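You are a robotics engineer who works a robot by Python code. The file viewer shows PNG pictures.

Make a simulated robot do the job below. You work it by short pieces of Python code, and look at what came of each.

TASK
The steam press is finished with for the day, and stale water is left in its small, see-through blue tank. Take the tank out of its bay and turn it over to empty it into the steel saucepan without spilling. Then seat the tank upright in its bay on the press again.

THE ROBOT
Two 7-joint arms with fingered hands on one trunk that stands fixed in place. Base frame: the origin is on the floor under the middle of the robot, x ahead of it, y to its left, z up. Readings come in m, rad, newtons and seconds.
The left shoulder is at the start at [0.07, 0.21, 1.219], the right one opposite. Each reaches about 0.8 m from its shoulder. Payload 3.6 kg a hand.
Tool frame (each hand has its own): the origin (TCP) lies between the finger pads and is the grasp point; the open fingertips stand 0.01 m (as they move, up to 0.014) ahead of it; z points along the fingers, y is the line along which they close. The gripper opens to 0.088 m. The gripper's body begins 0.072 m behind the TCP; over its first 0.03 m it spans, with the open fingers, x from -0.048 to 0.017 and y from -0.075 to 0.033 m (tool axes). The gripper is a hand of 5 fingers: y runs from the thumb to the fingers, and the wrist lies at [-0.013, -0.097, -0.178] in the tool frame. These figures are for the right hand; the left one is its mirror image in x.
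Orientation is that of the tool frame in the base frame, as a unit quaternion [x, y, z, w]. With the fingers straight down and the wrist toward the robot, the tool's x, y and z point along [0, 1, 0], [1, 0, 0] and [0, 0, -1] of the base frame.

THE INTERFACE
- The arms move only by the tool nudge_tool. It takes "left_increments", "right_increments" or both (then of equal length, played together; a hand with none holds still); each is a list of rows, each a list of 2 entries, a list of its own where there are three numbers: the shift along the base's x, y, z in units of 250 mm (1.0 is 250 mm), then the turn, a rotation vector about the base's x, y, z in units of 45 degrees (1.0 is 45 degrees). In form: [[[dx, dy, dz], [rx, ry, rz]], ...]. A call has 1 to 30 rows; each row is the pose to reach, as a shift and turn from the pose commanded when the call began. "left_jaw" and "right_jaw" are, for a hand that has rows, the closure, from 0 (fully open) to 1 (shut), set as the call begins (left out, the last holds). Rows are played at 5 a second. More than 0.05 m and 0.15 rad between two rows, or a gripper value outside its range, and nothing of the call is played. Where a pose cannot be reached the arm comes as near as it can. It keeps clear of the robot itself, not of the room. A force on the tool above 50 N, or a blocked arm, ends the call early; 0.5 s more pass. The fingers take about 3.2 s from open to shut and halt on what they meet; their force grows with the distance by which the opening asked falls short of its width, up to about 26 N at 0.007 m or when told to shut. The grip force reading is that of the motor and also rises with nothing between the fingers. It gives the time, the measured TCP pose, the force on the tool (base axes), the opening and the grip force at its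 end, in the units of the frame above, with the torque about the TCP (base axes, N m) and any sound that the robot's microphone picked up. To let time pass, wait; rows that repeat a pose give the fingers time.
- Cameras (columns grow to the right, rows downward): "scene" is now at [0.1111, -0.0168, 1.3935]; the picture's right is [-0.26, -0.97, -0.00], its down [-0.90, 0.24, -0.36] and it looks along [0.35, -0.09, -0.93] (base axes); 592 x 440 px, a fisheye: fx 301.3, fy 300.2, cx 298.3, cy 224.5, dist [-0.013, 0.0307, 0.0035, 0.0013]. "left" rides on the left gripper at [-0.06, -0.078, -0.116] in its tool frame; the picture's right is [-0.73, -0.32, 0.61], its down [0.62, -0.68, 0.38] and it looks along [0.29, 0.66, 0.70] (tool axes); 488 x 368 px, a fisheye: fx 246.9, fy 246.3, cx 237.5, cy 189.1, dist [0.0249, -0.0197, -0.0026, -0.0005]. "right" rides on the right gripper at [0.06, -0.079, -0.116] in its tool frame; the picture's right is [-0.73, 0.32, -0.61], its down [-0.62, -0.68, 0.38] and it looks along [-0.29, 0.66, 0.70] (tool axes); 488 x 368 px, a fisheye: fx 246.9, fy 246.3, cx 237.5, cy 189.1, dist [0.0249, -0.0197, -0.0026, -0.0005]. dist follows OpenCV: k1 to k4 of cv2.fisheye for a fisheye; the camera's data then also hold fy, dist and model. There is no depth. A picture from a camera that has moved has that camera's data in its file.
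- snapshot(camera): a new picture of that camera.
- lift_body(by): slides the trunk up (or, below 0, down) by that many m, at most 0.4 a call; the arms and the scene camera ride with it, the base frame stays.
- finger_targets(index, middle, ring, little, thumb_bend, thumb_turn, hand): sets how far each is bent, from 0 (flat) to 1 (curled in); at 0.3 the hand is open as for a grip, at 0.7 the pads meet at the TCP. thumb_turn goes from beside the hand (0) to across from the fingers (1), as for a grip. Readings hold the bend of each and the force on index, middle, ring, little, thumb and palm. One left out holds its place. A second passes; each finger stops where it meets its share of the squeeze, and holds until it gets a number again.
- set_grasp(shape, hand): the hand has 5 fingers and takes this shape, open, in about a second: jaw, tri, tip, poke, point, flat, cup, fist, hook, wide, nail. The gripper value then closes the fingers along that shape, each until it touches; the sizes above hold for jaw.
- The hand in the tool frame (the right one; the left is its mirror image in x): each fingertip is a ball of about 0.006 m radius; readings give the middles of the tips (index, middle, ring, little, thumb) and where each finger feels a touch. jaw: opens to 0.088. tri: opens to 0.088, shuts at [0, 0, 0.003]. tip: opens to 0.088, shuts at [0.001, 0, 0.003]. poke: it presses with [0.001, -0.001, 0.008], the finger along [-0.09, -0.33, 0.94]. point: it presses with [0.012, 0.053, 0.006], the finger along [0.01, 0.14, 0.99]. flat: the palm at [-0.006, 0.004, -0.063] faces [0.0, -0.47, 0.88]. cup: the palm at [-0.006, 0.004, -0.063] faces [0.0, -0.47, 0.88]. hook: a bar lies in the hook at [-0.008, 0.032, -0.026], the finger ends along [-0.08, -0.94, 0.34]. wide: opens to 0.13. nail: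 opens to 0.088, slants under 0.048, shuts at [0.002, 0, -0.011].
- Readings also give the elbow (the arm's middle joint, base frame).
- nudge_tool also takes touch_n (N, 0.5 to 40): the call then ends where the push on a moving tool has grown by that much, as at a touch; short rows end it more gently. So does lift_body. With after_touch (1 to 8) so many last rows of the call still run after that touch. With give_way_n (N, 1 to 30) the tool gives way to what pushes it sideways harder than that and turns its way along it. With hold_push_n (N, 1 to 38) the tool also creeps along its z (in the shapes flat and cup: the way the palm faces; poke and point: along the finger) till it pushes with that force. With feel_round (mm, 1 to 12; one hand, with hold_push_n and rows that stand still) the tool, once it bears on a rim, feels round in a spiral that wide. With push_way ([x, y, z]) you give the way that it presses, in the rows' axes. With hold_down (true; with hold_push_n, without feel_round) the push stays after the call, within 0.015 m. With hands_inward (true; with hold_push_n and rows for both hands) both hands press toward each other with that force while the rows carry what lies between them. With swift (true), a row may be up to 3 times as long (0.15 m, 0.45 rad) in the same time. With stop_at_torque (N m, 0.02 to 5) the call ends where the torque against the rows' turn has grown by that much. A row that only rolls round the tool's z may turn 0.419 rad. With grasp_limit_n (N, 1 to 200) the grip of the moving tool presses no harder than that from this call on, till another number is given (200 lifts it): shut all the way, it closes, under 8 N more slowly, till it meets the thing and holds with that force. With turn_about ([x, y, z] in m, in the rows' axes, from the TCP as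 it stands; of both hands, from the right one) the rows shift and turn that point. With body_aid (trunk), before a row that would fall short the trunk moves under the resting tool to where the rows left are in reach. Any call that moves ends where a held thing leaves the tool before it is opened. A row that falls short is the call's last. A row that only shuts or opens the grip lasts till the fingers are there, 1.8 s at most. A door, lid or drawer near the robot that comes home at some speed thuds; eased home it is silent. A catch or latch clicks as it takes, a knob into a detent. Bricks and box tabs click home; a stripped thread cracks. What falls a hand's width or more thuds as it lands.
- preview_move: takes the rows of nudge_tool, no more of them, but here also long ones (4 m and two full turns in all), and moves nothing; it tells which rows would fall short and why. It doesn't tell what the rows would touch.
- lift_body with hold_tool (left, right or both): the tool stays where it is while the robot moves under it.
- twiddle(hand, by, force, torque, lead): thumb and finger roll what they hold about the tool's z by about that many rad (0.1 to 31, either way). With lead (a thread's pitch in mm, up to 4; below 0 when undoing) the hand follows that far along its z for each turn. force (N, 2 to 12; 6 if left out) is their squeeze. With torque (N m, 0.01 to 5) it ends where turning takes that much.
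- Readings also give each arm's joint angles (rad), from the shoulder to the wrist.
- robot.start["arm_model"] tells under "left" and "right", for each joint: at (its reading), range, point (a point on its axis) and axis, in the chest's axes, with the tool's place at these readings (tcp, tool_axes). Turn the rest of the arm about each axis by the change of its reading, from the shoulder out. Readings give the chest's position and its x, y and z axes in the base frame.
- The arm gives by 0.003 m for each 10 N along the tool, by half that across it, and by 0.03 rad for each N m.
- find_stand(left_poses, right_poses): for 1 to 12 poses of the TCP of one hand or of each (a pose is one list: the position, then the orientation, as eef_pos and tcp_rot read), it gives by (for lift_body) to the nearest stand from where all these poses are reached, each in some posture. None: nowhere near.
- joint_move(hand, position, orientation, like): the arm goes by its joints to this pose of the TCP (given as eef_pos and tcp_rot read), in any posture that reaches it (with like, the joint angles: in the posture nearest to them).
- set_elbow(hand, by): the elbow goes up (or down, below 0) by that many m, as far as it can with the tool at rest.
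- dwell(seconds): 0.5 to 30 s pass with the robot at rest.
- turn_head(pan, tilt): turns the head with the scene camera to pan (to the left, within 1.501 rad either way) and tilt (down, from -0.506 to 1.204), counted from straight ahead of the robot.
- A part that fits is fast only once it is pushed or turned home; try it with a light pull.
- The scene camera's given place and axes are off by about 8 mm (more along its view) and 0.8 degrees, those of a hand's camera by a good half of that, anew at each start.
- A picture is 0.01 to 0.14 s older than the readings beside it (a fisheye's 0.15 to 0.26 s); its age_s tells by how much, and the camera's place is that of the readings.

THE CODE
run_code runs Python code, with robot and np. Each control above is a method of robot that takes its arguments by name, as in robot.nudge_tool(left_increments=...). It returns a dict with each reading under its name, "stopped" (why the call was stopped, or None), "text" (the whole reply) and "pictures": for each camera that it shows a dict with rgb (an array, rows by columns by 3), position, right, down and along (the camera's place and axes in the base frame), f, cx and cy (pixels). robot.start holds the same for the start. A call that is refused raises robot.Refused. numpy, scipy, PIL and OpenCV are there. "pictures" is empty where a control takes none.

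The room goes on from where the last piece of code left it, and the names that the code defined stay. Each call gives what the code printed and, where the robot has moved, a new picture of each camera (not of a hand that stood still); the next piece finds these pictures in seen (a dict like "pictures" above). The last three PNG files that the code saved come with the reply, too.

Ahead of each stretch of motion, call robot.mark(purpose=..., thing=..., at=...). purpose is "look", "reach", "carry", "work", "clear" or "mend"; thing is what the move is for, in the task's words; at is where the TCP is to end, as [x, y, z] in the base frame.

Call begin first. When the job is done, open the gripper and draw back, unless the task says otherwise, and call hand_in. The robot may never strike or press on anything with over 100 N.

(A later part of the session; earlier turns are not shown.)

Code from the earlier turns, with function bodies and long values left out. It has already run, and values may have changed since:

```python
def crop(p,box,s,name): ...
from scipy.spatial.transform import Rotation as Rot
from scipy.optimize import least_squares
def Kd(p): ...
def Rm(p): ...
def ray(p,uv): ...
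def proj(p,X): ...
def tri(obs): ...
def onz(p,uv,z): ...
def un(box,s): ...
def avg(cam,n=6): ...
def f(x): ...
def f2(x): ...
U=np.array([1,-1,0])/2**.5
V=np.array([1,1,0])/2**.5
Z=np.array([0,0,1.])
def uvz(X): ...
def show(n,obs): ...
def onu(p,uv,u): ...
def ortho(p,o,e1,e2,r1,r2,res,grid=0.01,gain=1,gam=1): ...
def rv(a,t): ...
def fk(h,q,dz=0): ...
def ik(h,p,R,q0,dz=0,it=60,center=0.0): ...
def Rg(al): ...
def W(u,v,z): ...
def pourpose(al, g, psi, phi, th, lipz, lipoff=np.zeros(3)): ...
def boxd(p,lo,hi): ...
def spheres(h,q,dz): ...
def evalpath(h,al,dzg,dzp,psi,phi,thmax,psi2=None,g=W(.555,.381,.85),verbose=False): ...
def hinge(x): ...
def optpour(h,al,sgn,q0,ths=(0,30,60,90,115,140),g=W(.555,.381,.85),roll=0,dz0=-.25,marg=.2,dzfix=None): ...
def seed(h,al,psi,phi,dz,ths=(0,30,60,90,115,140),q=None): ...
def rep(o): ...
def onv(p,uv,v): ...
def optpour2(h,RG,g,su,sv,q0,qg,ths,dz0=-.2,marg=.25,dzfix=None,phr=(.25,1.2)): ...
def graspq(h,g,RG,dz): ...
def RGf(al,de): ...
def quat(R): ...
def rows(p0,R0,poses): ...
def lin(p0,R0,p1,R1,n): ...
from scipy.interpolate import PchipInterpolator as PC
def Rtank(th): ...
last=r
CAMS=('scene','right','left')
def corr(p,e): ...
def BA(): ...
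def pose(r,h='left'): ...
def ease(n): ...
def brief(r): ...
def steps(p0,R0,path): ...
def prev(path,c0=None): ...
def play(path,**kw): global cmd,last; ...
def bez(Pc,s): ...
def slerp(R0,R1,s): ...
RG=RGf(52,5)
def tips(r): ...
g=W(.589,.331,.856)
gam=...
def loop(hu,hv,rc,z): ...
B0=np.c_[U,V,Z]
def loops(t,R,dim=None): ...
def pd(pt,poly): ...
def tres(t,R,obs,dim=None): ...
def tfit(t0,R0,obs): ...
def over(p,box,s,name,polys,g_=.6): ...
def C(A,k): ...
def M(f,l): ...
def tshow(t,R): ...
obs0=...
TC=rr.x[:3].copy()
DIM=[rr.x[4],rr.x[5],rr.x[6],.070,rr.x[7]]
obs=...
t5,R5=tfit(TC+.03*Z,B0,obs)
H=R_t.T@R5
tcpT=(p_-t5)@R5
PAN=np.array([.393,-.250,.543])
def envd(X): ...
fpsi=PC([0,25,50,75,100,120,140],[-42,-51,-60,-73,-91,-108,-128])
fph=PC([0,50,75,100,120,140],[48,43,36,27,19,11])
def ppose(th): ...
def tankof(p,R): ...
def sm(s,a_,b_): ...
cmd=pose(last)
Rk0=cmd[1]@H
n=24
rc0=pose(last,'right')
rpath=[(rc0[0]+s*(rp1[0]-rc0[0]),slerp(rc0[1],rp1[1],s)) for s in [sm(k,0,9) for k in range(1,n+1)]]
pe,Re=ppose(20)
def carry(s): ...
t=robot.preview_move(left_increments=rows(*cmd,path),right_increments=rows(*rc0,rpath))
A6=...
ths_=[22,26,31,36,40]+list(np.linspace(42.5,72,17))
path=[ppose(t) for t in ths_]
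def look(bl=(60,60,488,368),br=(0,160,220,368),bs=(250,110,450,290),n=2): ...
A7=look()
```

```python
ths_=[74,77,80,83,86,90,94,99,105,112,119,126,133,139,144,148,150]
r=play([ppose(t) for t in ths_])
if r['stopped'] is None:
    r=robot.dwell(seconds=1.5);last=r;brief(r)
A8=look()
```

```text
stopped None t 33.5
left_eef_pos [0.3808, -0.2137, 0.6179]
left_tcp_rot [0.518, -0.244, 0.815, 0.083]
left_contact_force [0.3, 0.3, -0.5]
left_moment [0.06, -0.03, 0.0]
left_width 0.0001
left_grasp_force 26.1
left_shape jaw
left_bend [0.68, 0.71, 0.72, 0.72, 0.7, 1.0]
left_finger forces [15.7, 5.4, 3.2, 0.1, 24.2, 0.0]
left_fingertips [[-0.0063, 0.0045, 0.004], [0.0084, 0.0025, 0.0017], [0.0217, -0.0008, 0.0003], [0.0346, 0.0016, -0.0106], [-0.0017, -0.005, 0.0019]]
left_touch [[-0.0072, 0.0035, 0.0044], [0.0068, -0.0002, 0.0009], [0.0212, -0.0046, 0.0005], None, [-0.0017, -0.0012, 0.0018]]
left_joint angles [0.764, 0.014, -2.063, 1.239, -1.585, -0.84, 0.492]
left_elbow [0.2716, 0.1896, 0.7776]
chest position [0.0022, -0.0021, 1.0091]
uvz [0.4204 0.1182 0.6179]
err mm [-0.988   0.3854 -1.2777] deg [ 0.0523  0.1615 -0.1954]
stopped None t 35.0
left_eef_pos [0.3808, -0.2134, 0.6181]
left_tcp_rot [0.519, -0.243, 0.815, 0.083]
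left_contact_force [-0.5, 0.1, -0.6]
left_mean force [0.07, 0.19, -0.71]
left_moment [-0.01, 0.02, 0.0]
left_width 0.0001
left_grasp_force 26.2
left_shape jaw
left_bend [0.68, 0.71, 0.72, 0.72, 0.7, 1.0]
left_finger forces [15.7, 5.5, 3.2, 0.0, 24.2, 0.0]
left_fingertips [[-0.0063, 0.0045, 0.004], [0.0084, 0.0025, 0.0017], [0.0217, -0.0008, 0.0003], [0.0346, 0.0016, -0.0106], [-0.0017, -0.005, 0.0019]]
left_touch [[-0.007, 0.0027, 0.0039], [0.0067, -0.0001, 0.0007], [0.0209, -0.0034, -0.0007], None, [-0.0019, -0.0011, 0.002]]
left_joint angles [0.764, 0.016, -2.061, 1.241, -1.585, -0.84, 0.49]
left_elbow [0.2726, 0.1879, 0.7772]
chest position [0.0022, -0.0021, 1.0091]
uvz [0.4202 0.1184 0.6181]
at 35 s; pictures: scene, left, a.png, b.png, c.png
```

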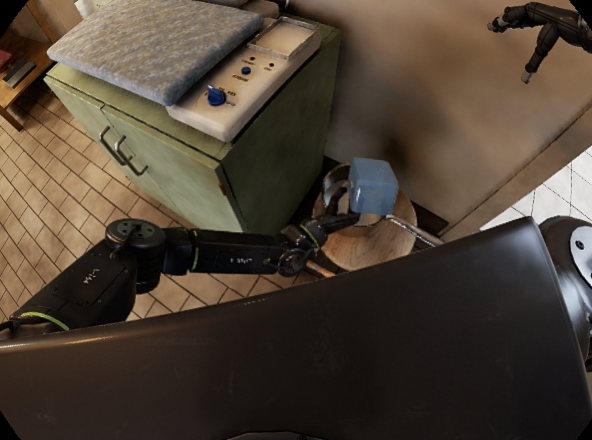

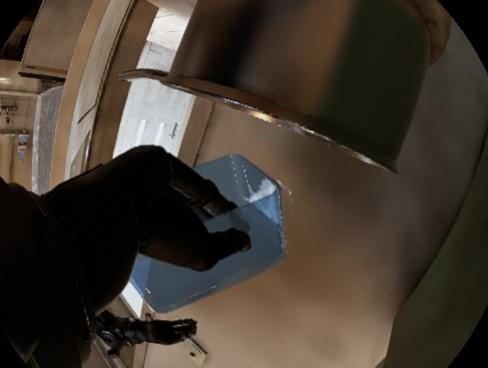

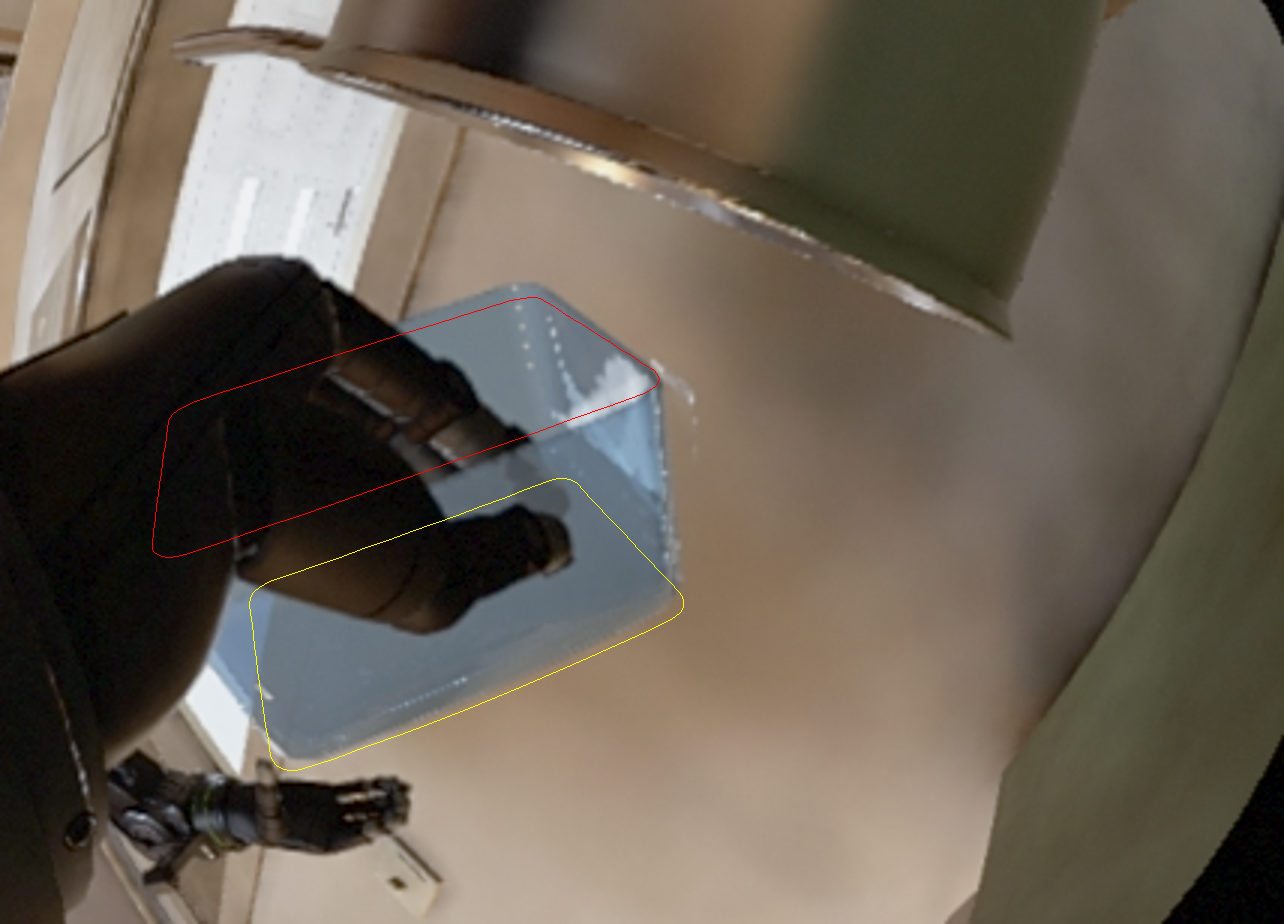

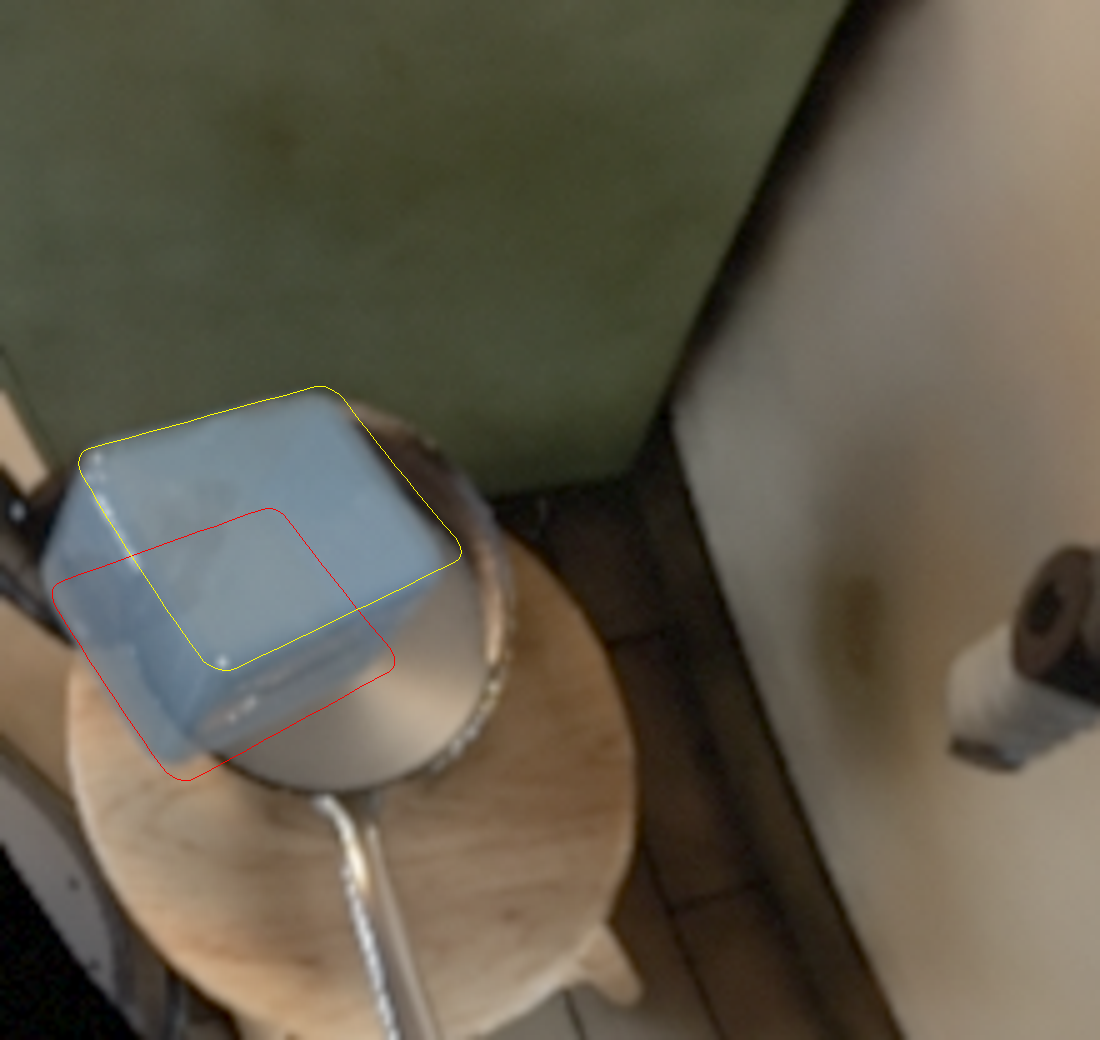

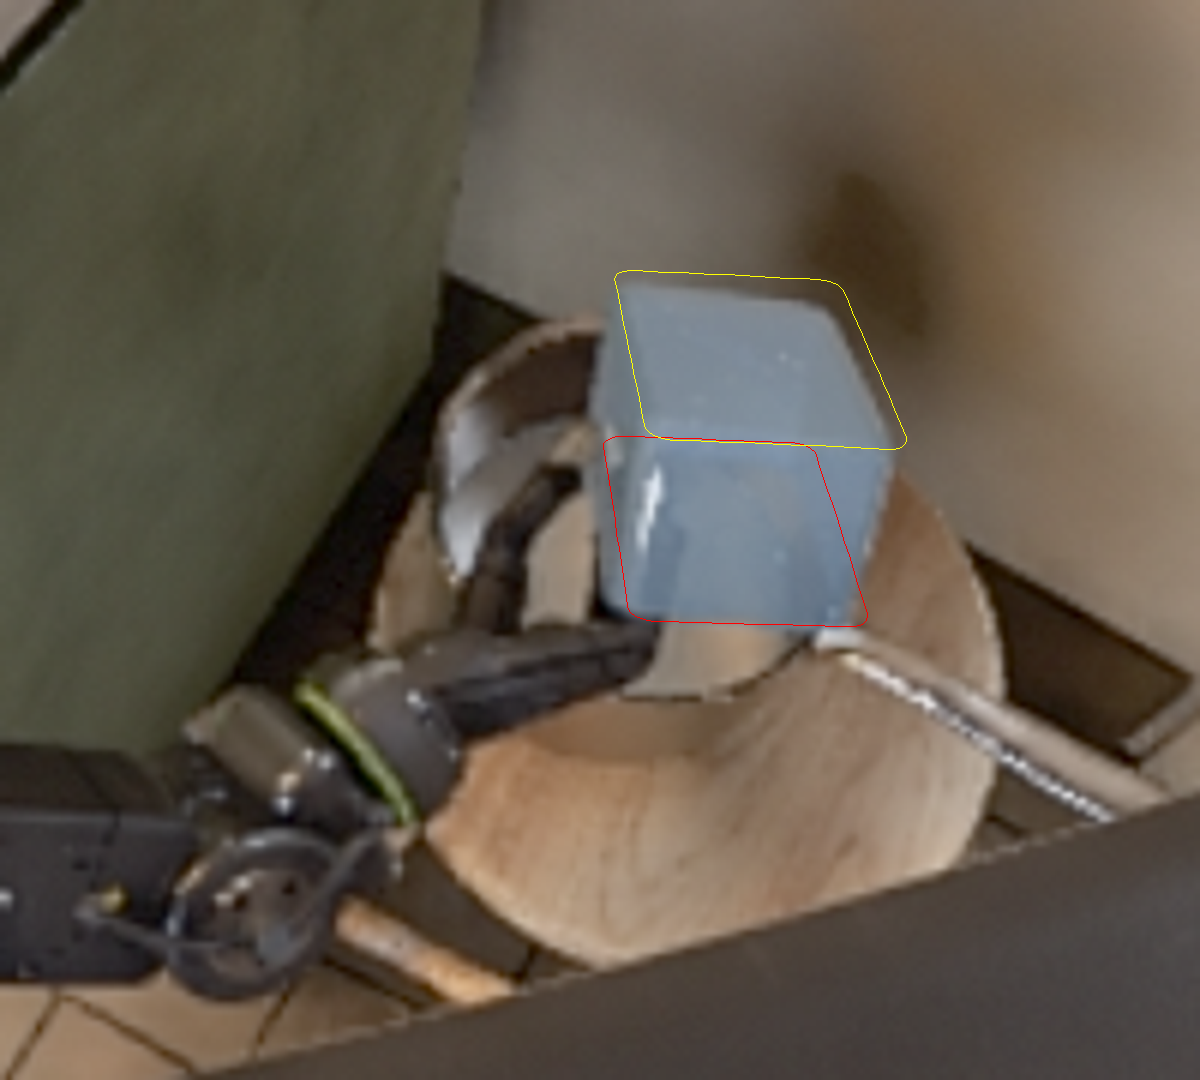

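```python
p=avg('left',6);crop(gam(p),(210,120,330,280),8,'a.png')
crop(gam(A7['left']),(210,120,330,280),8,'b.png')
print(robot.snapshot(camera='left').get('t'))
crop(gam(A6['right']),(50,45,180,135),10,'c.png')
```

```text
None
at 35 s; pictures: a.png, b.png, c.png
```

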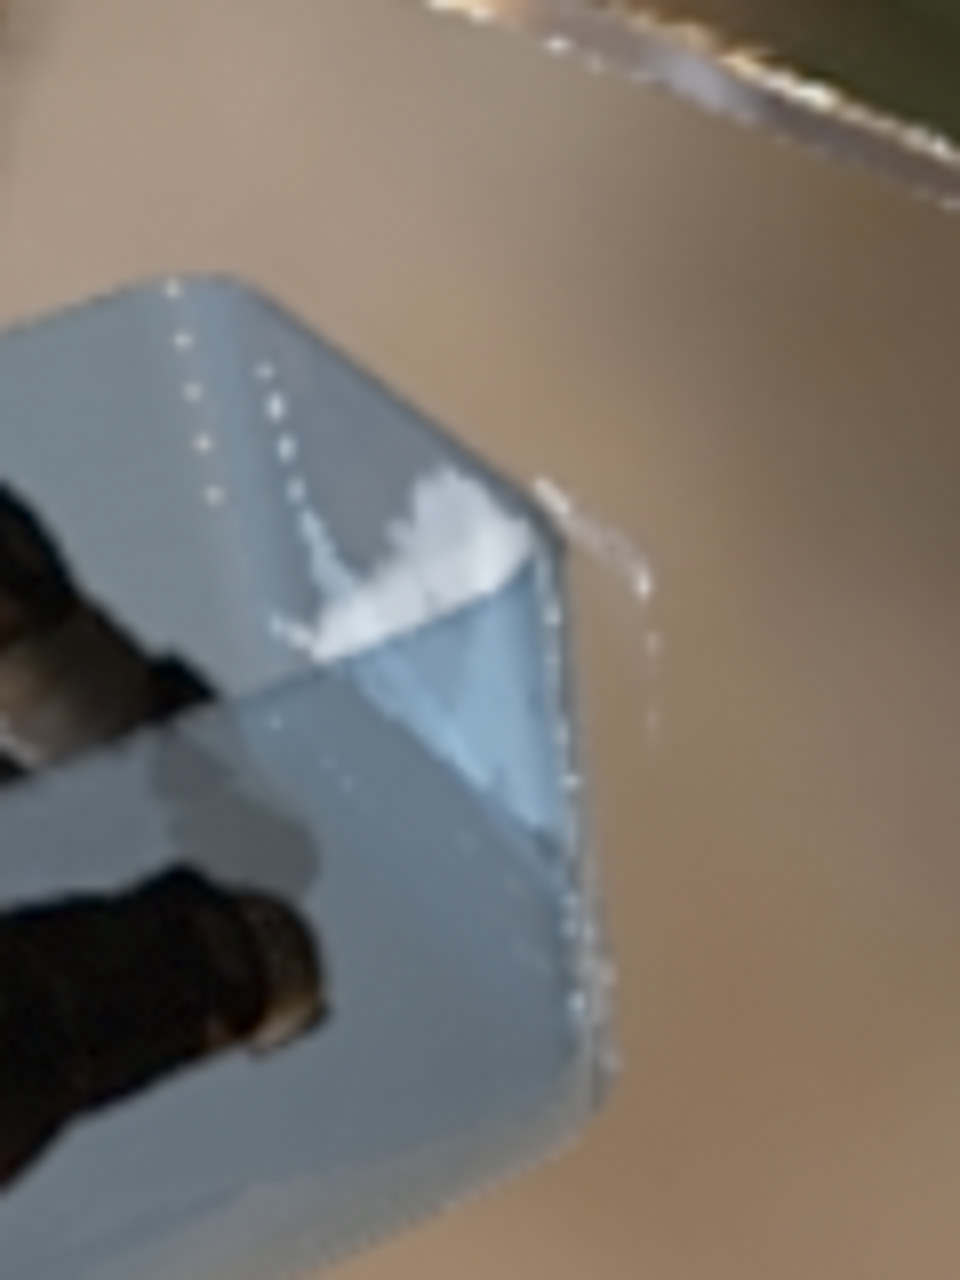

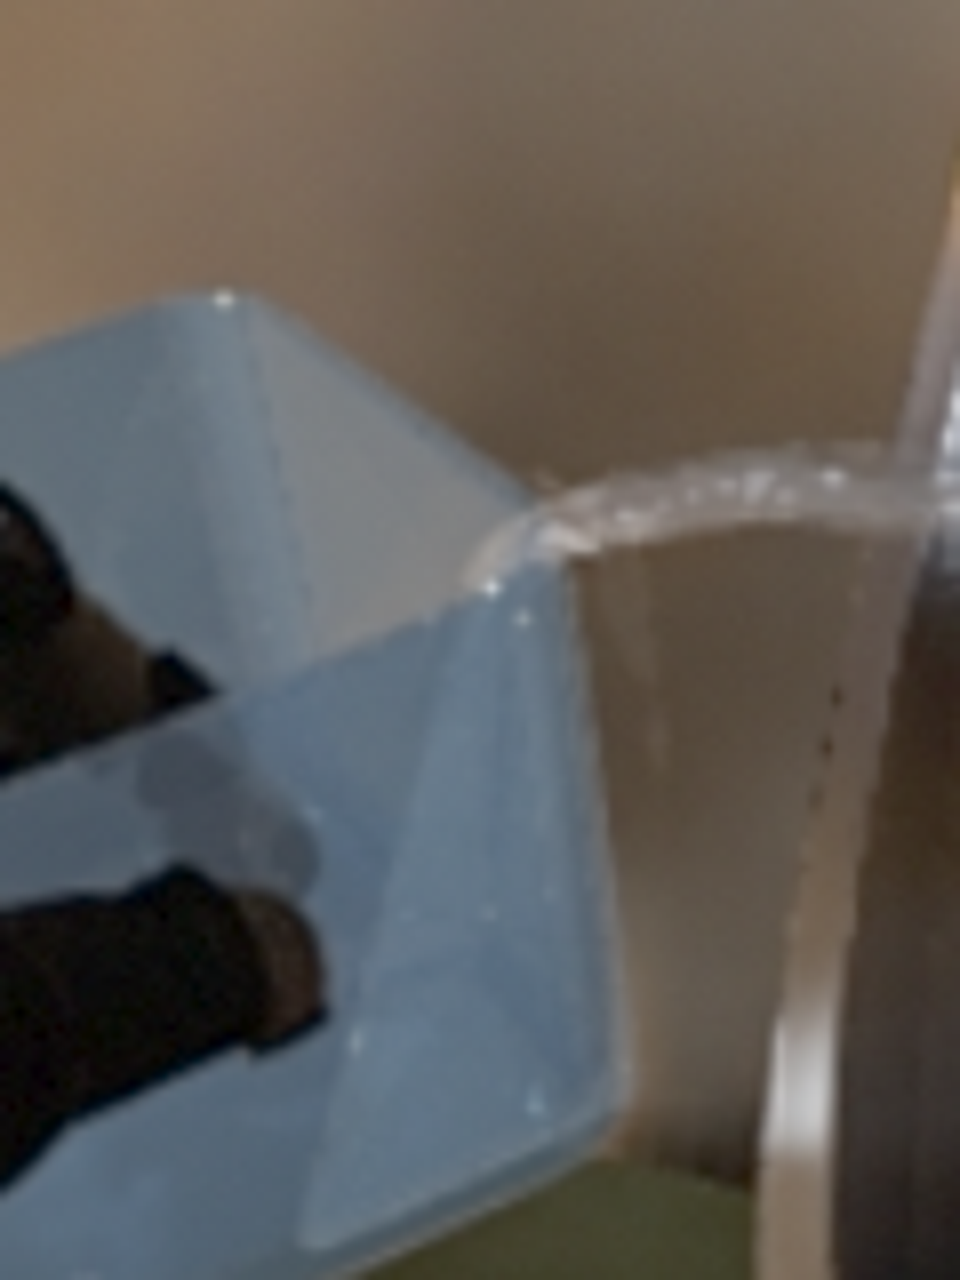

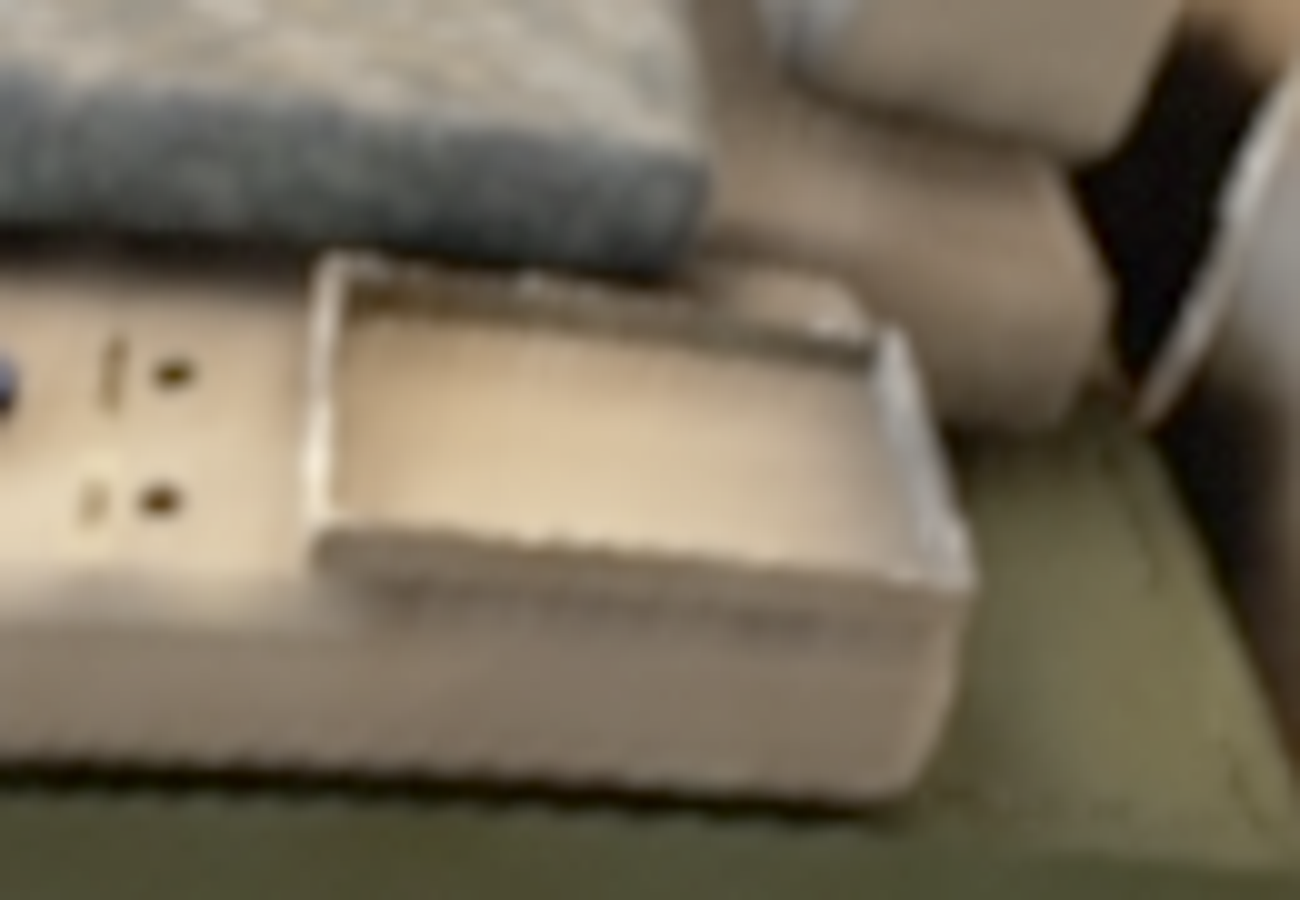

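```python
c6=un((60,60),3);b6=un((0,160),5);a6=un((250,110),6);c7=un((210,120),8)
obs8=[(C(A8,'left'),'top',M(c7,[(20,323),(150,279),(240,281),(400,405),(520,505),(450,605),(300,668),(20,778)])),(C(A8,'left'),'sil',M(c7,[(580,700),(602,1000)])+M(c6,[(235,700)])),(C(A8,'left'),'bot',M(c6,[(620,632),(480,699),(350,755)])),
(C(A8,'right'),'sil',M(b6,[(150,433),(270,400),(370,445),(425,520),(60,510),(75,640),(140,730)])),
(C(A8,'scene'),'sil',M(a6,[(680,285),(790,298),(850,350),(885,420),(880,520),(855,590),(600,340),(592,420),(760,628)]))]
obs5=obs
def unp(x,t0,R0): return t0+x[:3],Rot.from_rotvec(x[3:6]).as_matrix()@R0
T8=tankof(*pose(last))
def f(x):
    d=x[16:21]
    return np.r_[tres(*unp(x[:6],t5,R5),obs5,d),tres(*unp(x[6:12],*T8),obs8,d),tres(x[12:15],rv(Z,x[15])@B0,obs0,d),(d[2]-.01)/.002,(d[3]-.068)/.002]
rr=least_squares(f,np.r_[np.zeros(12),TC,0,DIM],x_scale=[.001]*3+[.02]*3+[.001]*3+[.02]*3+[.001]*3+[.02]+[.001]*5)
print(np.sqrt(np.mean(rr.fun**2)),rr.x[16:],uvz(rr.x[12:15]),rr.x[15])
DIM=list(rr.x[16:]);TC=rr.x[12:15].copy();B1=rv(Z,rr.x[15])@B0
tshow(*unp(rr.x[:6],t5,R5))
t8,R8=unp(rr.x[6:12],*T8);p_,R_t=pose(last)
H2=R_t.T@R8;tcpT2=(p_-t8)@R8;print(H2,tcpT2);tshow(g-RG@H2@tcpT2,RG@H2)
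Rs=B1@H2.T;ps=TC+B1@tcpT2;print(uvz(ps))
q,e,_=ik('left',ps,Rs,[1.59,-.356,-1.72,.82,.74,-1.33,2.39],-.21,center=.05);print(q,e)
q,e,_=ik('left',ps+.03*Z,Rs,q,-.21,center=.05);print(q,e)
back=[ppose(t) for t in (120,90,60,30)]+[(bez([ppose(30)[0],W(.47,.115,.80),W(.53,.14,.925),W(.583,.31,.935),ps+.03*Z],s),slerp(ppose(30)[1],Rs,s)) for s in np.linspace(.1,1,10)]+[(ps,Rs)]
def rows(p0,R0,poses):
    out=[];w0=np.zeros(3)
    for p,R in poses:
        w=Rot.from_matrix(R@R0.T).as_rotvec();m=np.linalg.norm(w)
        if m>1 and np.linalg.norm(w*(1-2*np.pi/m)-w0)<np.linalg.norm(w-w0): w=w*(1-2*np.pi/m)
        w0=w;out.append([[float(x) for x in (p-p0)/.25],[float(x) for x in w/(np.pi/4)]])
    return out
prev(back)
```

```text
0.6878093248910913 [ 0.0587  0.0411  0.0079  0.068  -0.0006] [0.5691 0.371  0.8736] 0.0026051330483941567
tank rim centre [0.5636 0.3745 0.898 ] rot uvz deg [-18.7  -2.6   7.3] low 0.819
[[-0.8021  0.2621 -0.5366]
 [ 0.1019  0.9454  0.3095]
 [ 0.5884  0.1936 -0.785 ]] [ 0.021  -0.0419 -0.0205]
tank rim centre [0.5609 0.3729 0.8646] rot uvz deg [-14.2  -3.3   8.5] low 0.7864
[0.5902 0.3291 0.8531]
[ 1.6138 -0.3649 -1.8646  0.8823  0.6547 -1.3018  2.3163] 2.5405033083861684e-07
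[ 1.691  -0.3599 -1.8636  0.9002  0.7298 -1.3098  2.2936] 2.421634682399675e-07
15 [0.068 0.584] left hand would fall short: row 8, 9, 10, 11, 12, 13, 14, 15 (row 8: the arm would meet the robot's body; short by 0.015 m and 0.035 rad; another posture of the arm reaches the last pose; with body_aid the robot looks for a place from which the rows are in reach)
at 35 s; pictures: scene
```

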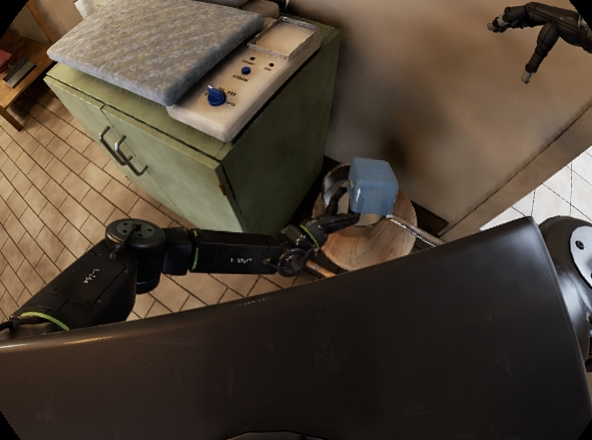

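```python
pre2=ps+.024*Z
def ret(s,th0=40,k=1.0,via=(.48,.125,.80)):
    # s from 0 (over pan) to 1 (over bay)
    p0,R0=ppose(th0);Rk0_=R0@H2
    p=bez([p0,W(*via),W(.545,.15,.925),W(.588,.31,.925),pre2],s)
    Ry=rv(Z,np.radians(fpsi(th0)))
    Rk=rv(Z,np.radians(fpsi(th0))*(1-sm(s**k,0,1)))@slerp(Ry.T@Rk0_,B1,1-(1-min(1,s/.45))**2)
    return p,Rk@H2.T
for k in (1,1.3,1.6):
    back=[ppose(t) for t in (135,120,105,90,75,60,40)]+[ret(s,k=k) for s in np.linspace(.05,1,20)]+[(ps,Rs)]
    prev(back)
```

```text
28 [0.037 0.374] every row is in reach

28 [0.037 0.374] every row is in reach

28 [0.037 0.374] every row is in reach
at 35 s; pictures: scene
```

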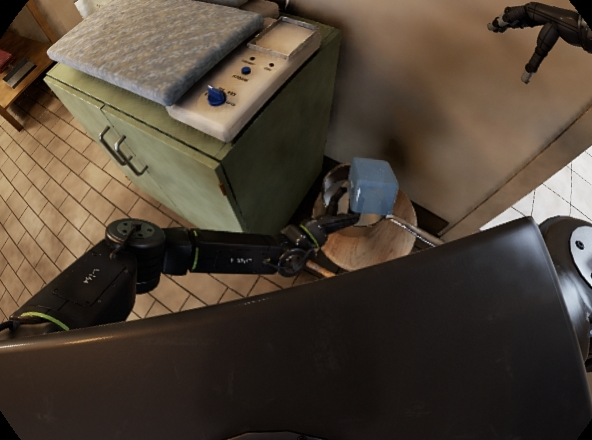

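```python
H,tcpT_old=H,tcpT
def resample(fun,s0,s1,n,prof):
    ss=np.linspace(s0,s1,200);ps_=[fun(s) for s in ss]
    d=np.r_[0,np.cumsum([max(np.linalg.norm(b_[0]-a_[0])/.04,Rot.from_matrix(b_[1]@a_[1].T).magnitude()/.15) for a_,b_ in zip(ps_,ps_[1:])])]
    w=np.cumsum(prof);return [fun(np.interp(x*d[-1]/w[-1],d,ss)) for x in w]
p1=resample(ppose,150,40,0,[.3,.7]+[1]*15+[.8])
pre2=ps+.026*Z
p2=resample(lambda s:ret(s,k=1.2),0,1,0,[.5,.9]+[1]*12+[.8,.6,.4,.2])
print(steps(*cmd,p1),steps(*p1[-1],p2))
def tankof(p,R): Rk=R@H2;return p-Rk@tcpT2,Rk
print([round(float(envd(np.vstack(loops(*tankof(p,R)))).min()),3) for p,R in p1+p2])
cl=min(envd(np.vstack(loops(*tankof(p,R)))).min() for p,R in p1+p2)
ok=prev(p1[1::2]+p2+[(ps,Rs)])
if ok and cl>.012 and steps(*cmd,p1)[1]<.149 and steps(*p1[-1],p2)[1]<.149:
    robot.mark(purpose='carry',thing='blue tank, back to its bay on the press',at=[float(x) for x in ps])
    r=play(p1)
    if r['stopped'] is None:
        r=play(p2)
    A9=look((60,100,340,368),(30,0,230,140),(195,0,375,130),4)
```

```text
(np.float64(0.004583201358527702), 0.12605035531859768) (np.float64(0.029949088631216713), 0.11232647312459605)
[0.037, 0.035, 0.033, 0.03, 0.028, 0.027, 0.026, 0.026, 0.026, 0.026, 0.022, 0.021, 0.02, 0.021, 0.022, 0.023, 0.025, 0.028, 0.04, 0.052, 0.051, 0.051, 0.05, 0.047, 0.042, 0.037, 0.03, 0.015, 0.019, 0.03, 0.037, 0.039, 0.035, 0.028, 0.02, 0.015]
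28 [0.03  0.252] every row is in reach

stopped None t 39.1
left_eef_pos [0.4017, -0.2021, 0.6214]
left_tcp_rot [0.838, 0.411, 0.189, 0.304]
left_contact_force [-0.1, -0.1, -0.9]
left_moment [-0.03, 0.02, 0.02]
left_width 0.0001
left_grasp_force 26.2
left_shape jaw
left_bend [0.68, 0.71, 0.72, 0.72, 0.7, 1.0]
left_finger forces [16.5, 4.7, 2.2, 0.0, 23.7, 0.0]
left_fingertips [[-0.0063, 0.0059, 0.0034], [0.0084, 0.0025, 0.0017], [0.0217, -0.0008, 0.0003], [0.0346, 0.0016, -0.0106], [-0.0024, -0.0041, 0.0031]]
left_touch [[-0.0067, 0.0035, 0.0028], [0.0075, -0.0003, 0.0009], [0.0218, -0.0042, -0.001], None, [-0.0028, -0.0015, 0.0021]]
left_joint angles [0.422, 0.077, -1.464, 1.552, -0.92, -0.82, 1.381]
left_elbow [0.2022, 0.2049, 0.7284]
chest position [0.002, -0.0021, 1.0091]
uvz [0.427  0.1411 0.6214]
err mm [-0.0364  0.1711  0.7652] deg [ 0.2758 -0.1153  0.014 ]
stopped None t 43.2
left_eef_pos [0.6495, -0.1853, 0.8797]
left_tcp_rot [0.449, 0.831, 0.013, 0.328]
left_contact_force [-0.8, 0.1, -0.6]
left_moment [-0.01, 0.01, -0.03]
left_width 0.0001
left_grasp_force 25.8
left_shape jaw
left_bend [0.68, 0.71, 0.72, 0.72, 0.71, 1.0]
left_finger forces [17.2, 5.1, 1.8, 0.1, 24.0, 0.0]
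left_fingertips [[-0.0048, 0.0058, 0.0039], [0.0084, 0.0025, 0.0017], [0.023, -0.0005, -0.0003], [0.0346, 0.0016, -0.0106], [-0.0026, -0.0042, 0.0016]]
left_touch [[-0.0058, 0.0029, 0.0036], [0.0065, -0.0004, 0.0007], [0.0211, -0.005, -0.0014], None, [-0.0026, -0.0015, 0.0025]]
left_joint angles [1.553, -0.328, -1.649, 0.913, 0.476, -1.382, 2.196]
left_elbow [0.3537, 0.0843, 1.0041]
chest position [0.001, -0.0017, 1.0093]
uvz [0.5903 0.3282 0.8797]
err mm [ 0.059  -0.9068  0.5991] deg [ 0.4158  0.0843 -0.0047]
at 43 s; pictures: scene, left, a.png, b.png, c.png
```

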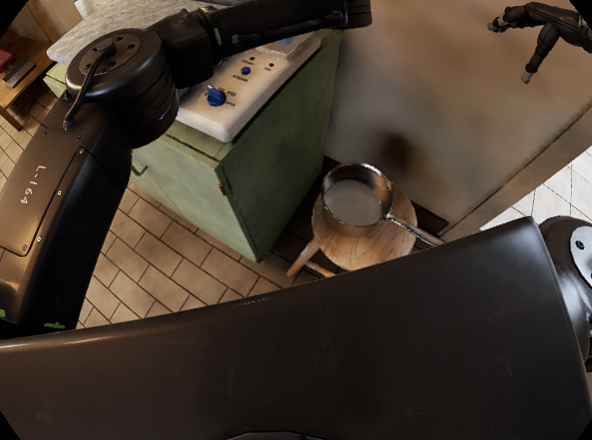

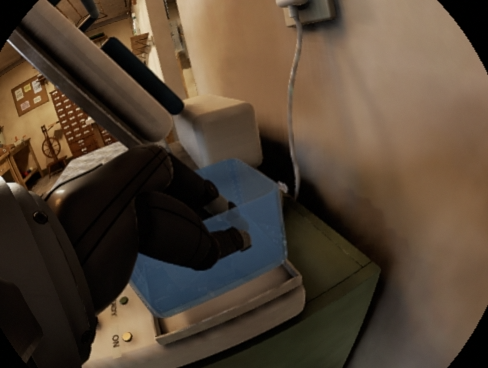

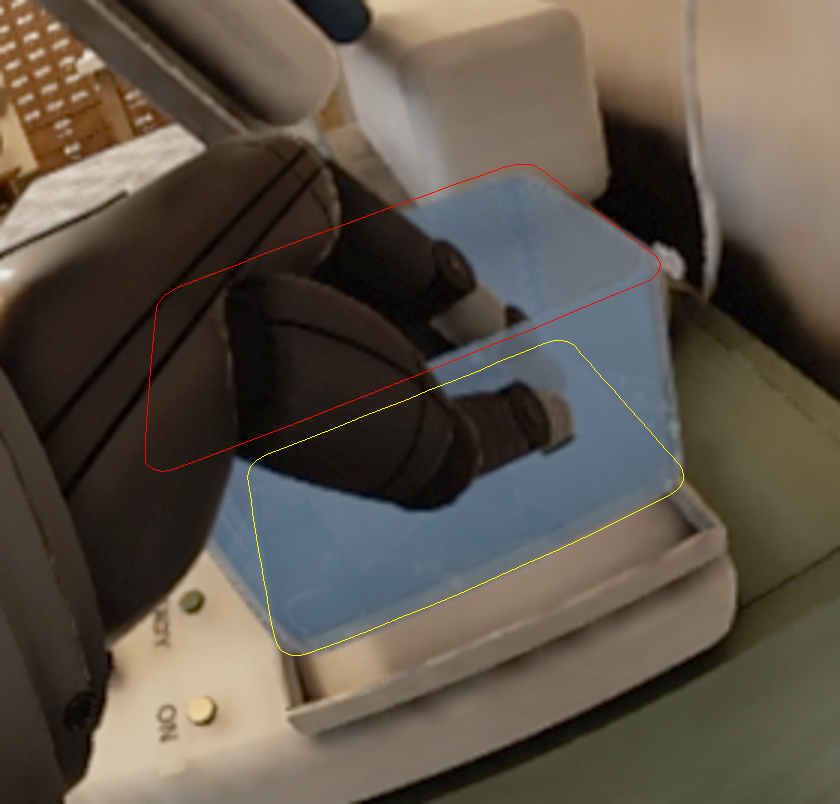

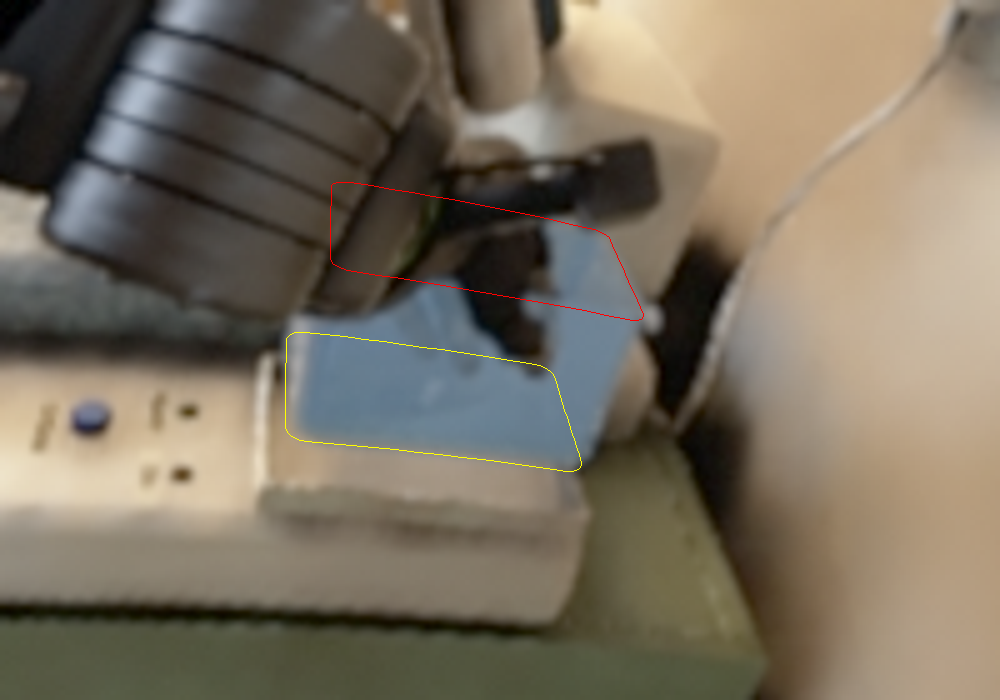

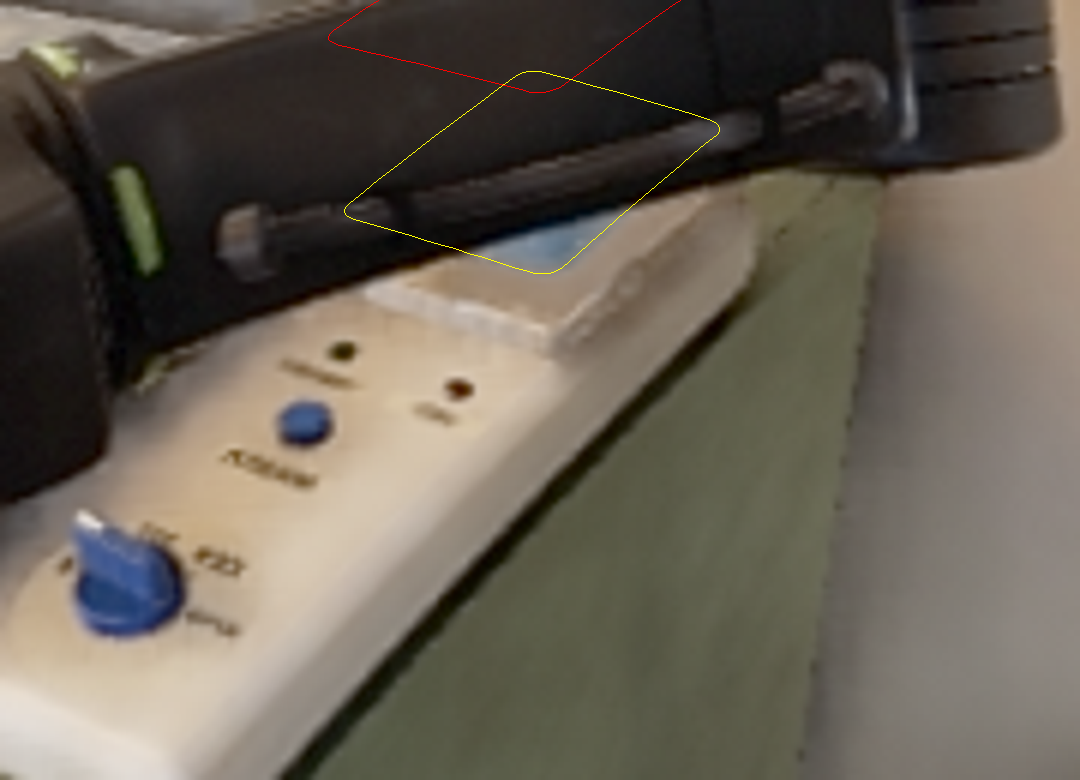

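```python
def rect(u0,u1,v0,v1,z): 
    c_=[W(u0,v0,z),W(u1,v0,z),W(u1,v1,z),W(u0,v1,z)];return np.array([a_+(b_-a_)*s for a_,b_ in zip(c_,c_[1:]+c_[:1]) for s in np.linspace(0,1,10,endpoint=False)])
bay=rect(.5031,.634,.3228,.418,.8163)
crop(gam(A9['left'],.7),(110,140,320,360),5,'a.png');crop(gam(A9['right'],.8),(70,30,170,115),11,'b.png')
over(C(A9,'left'),(110,140,320,360),5,'c.png',[bay])
```

```text
at 43 s; pictures: a.png, b.png, c.png
```

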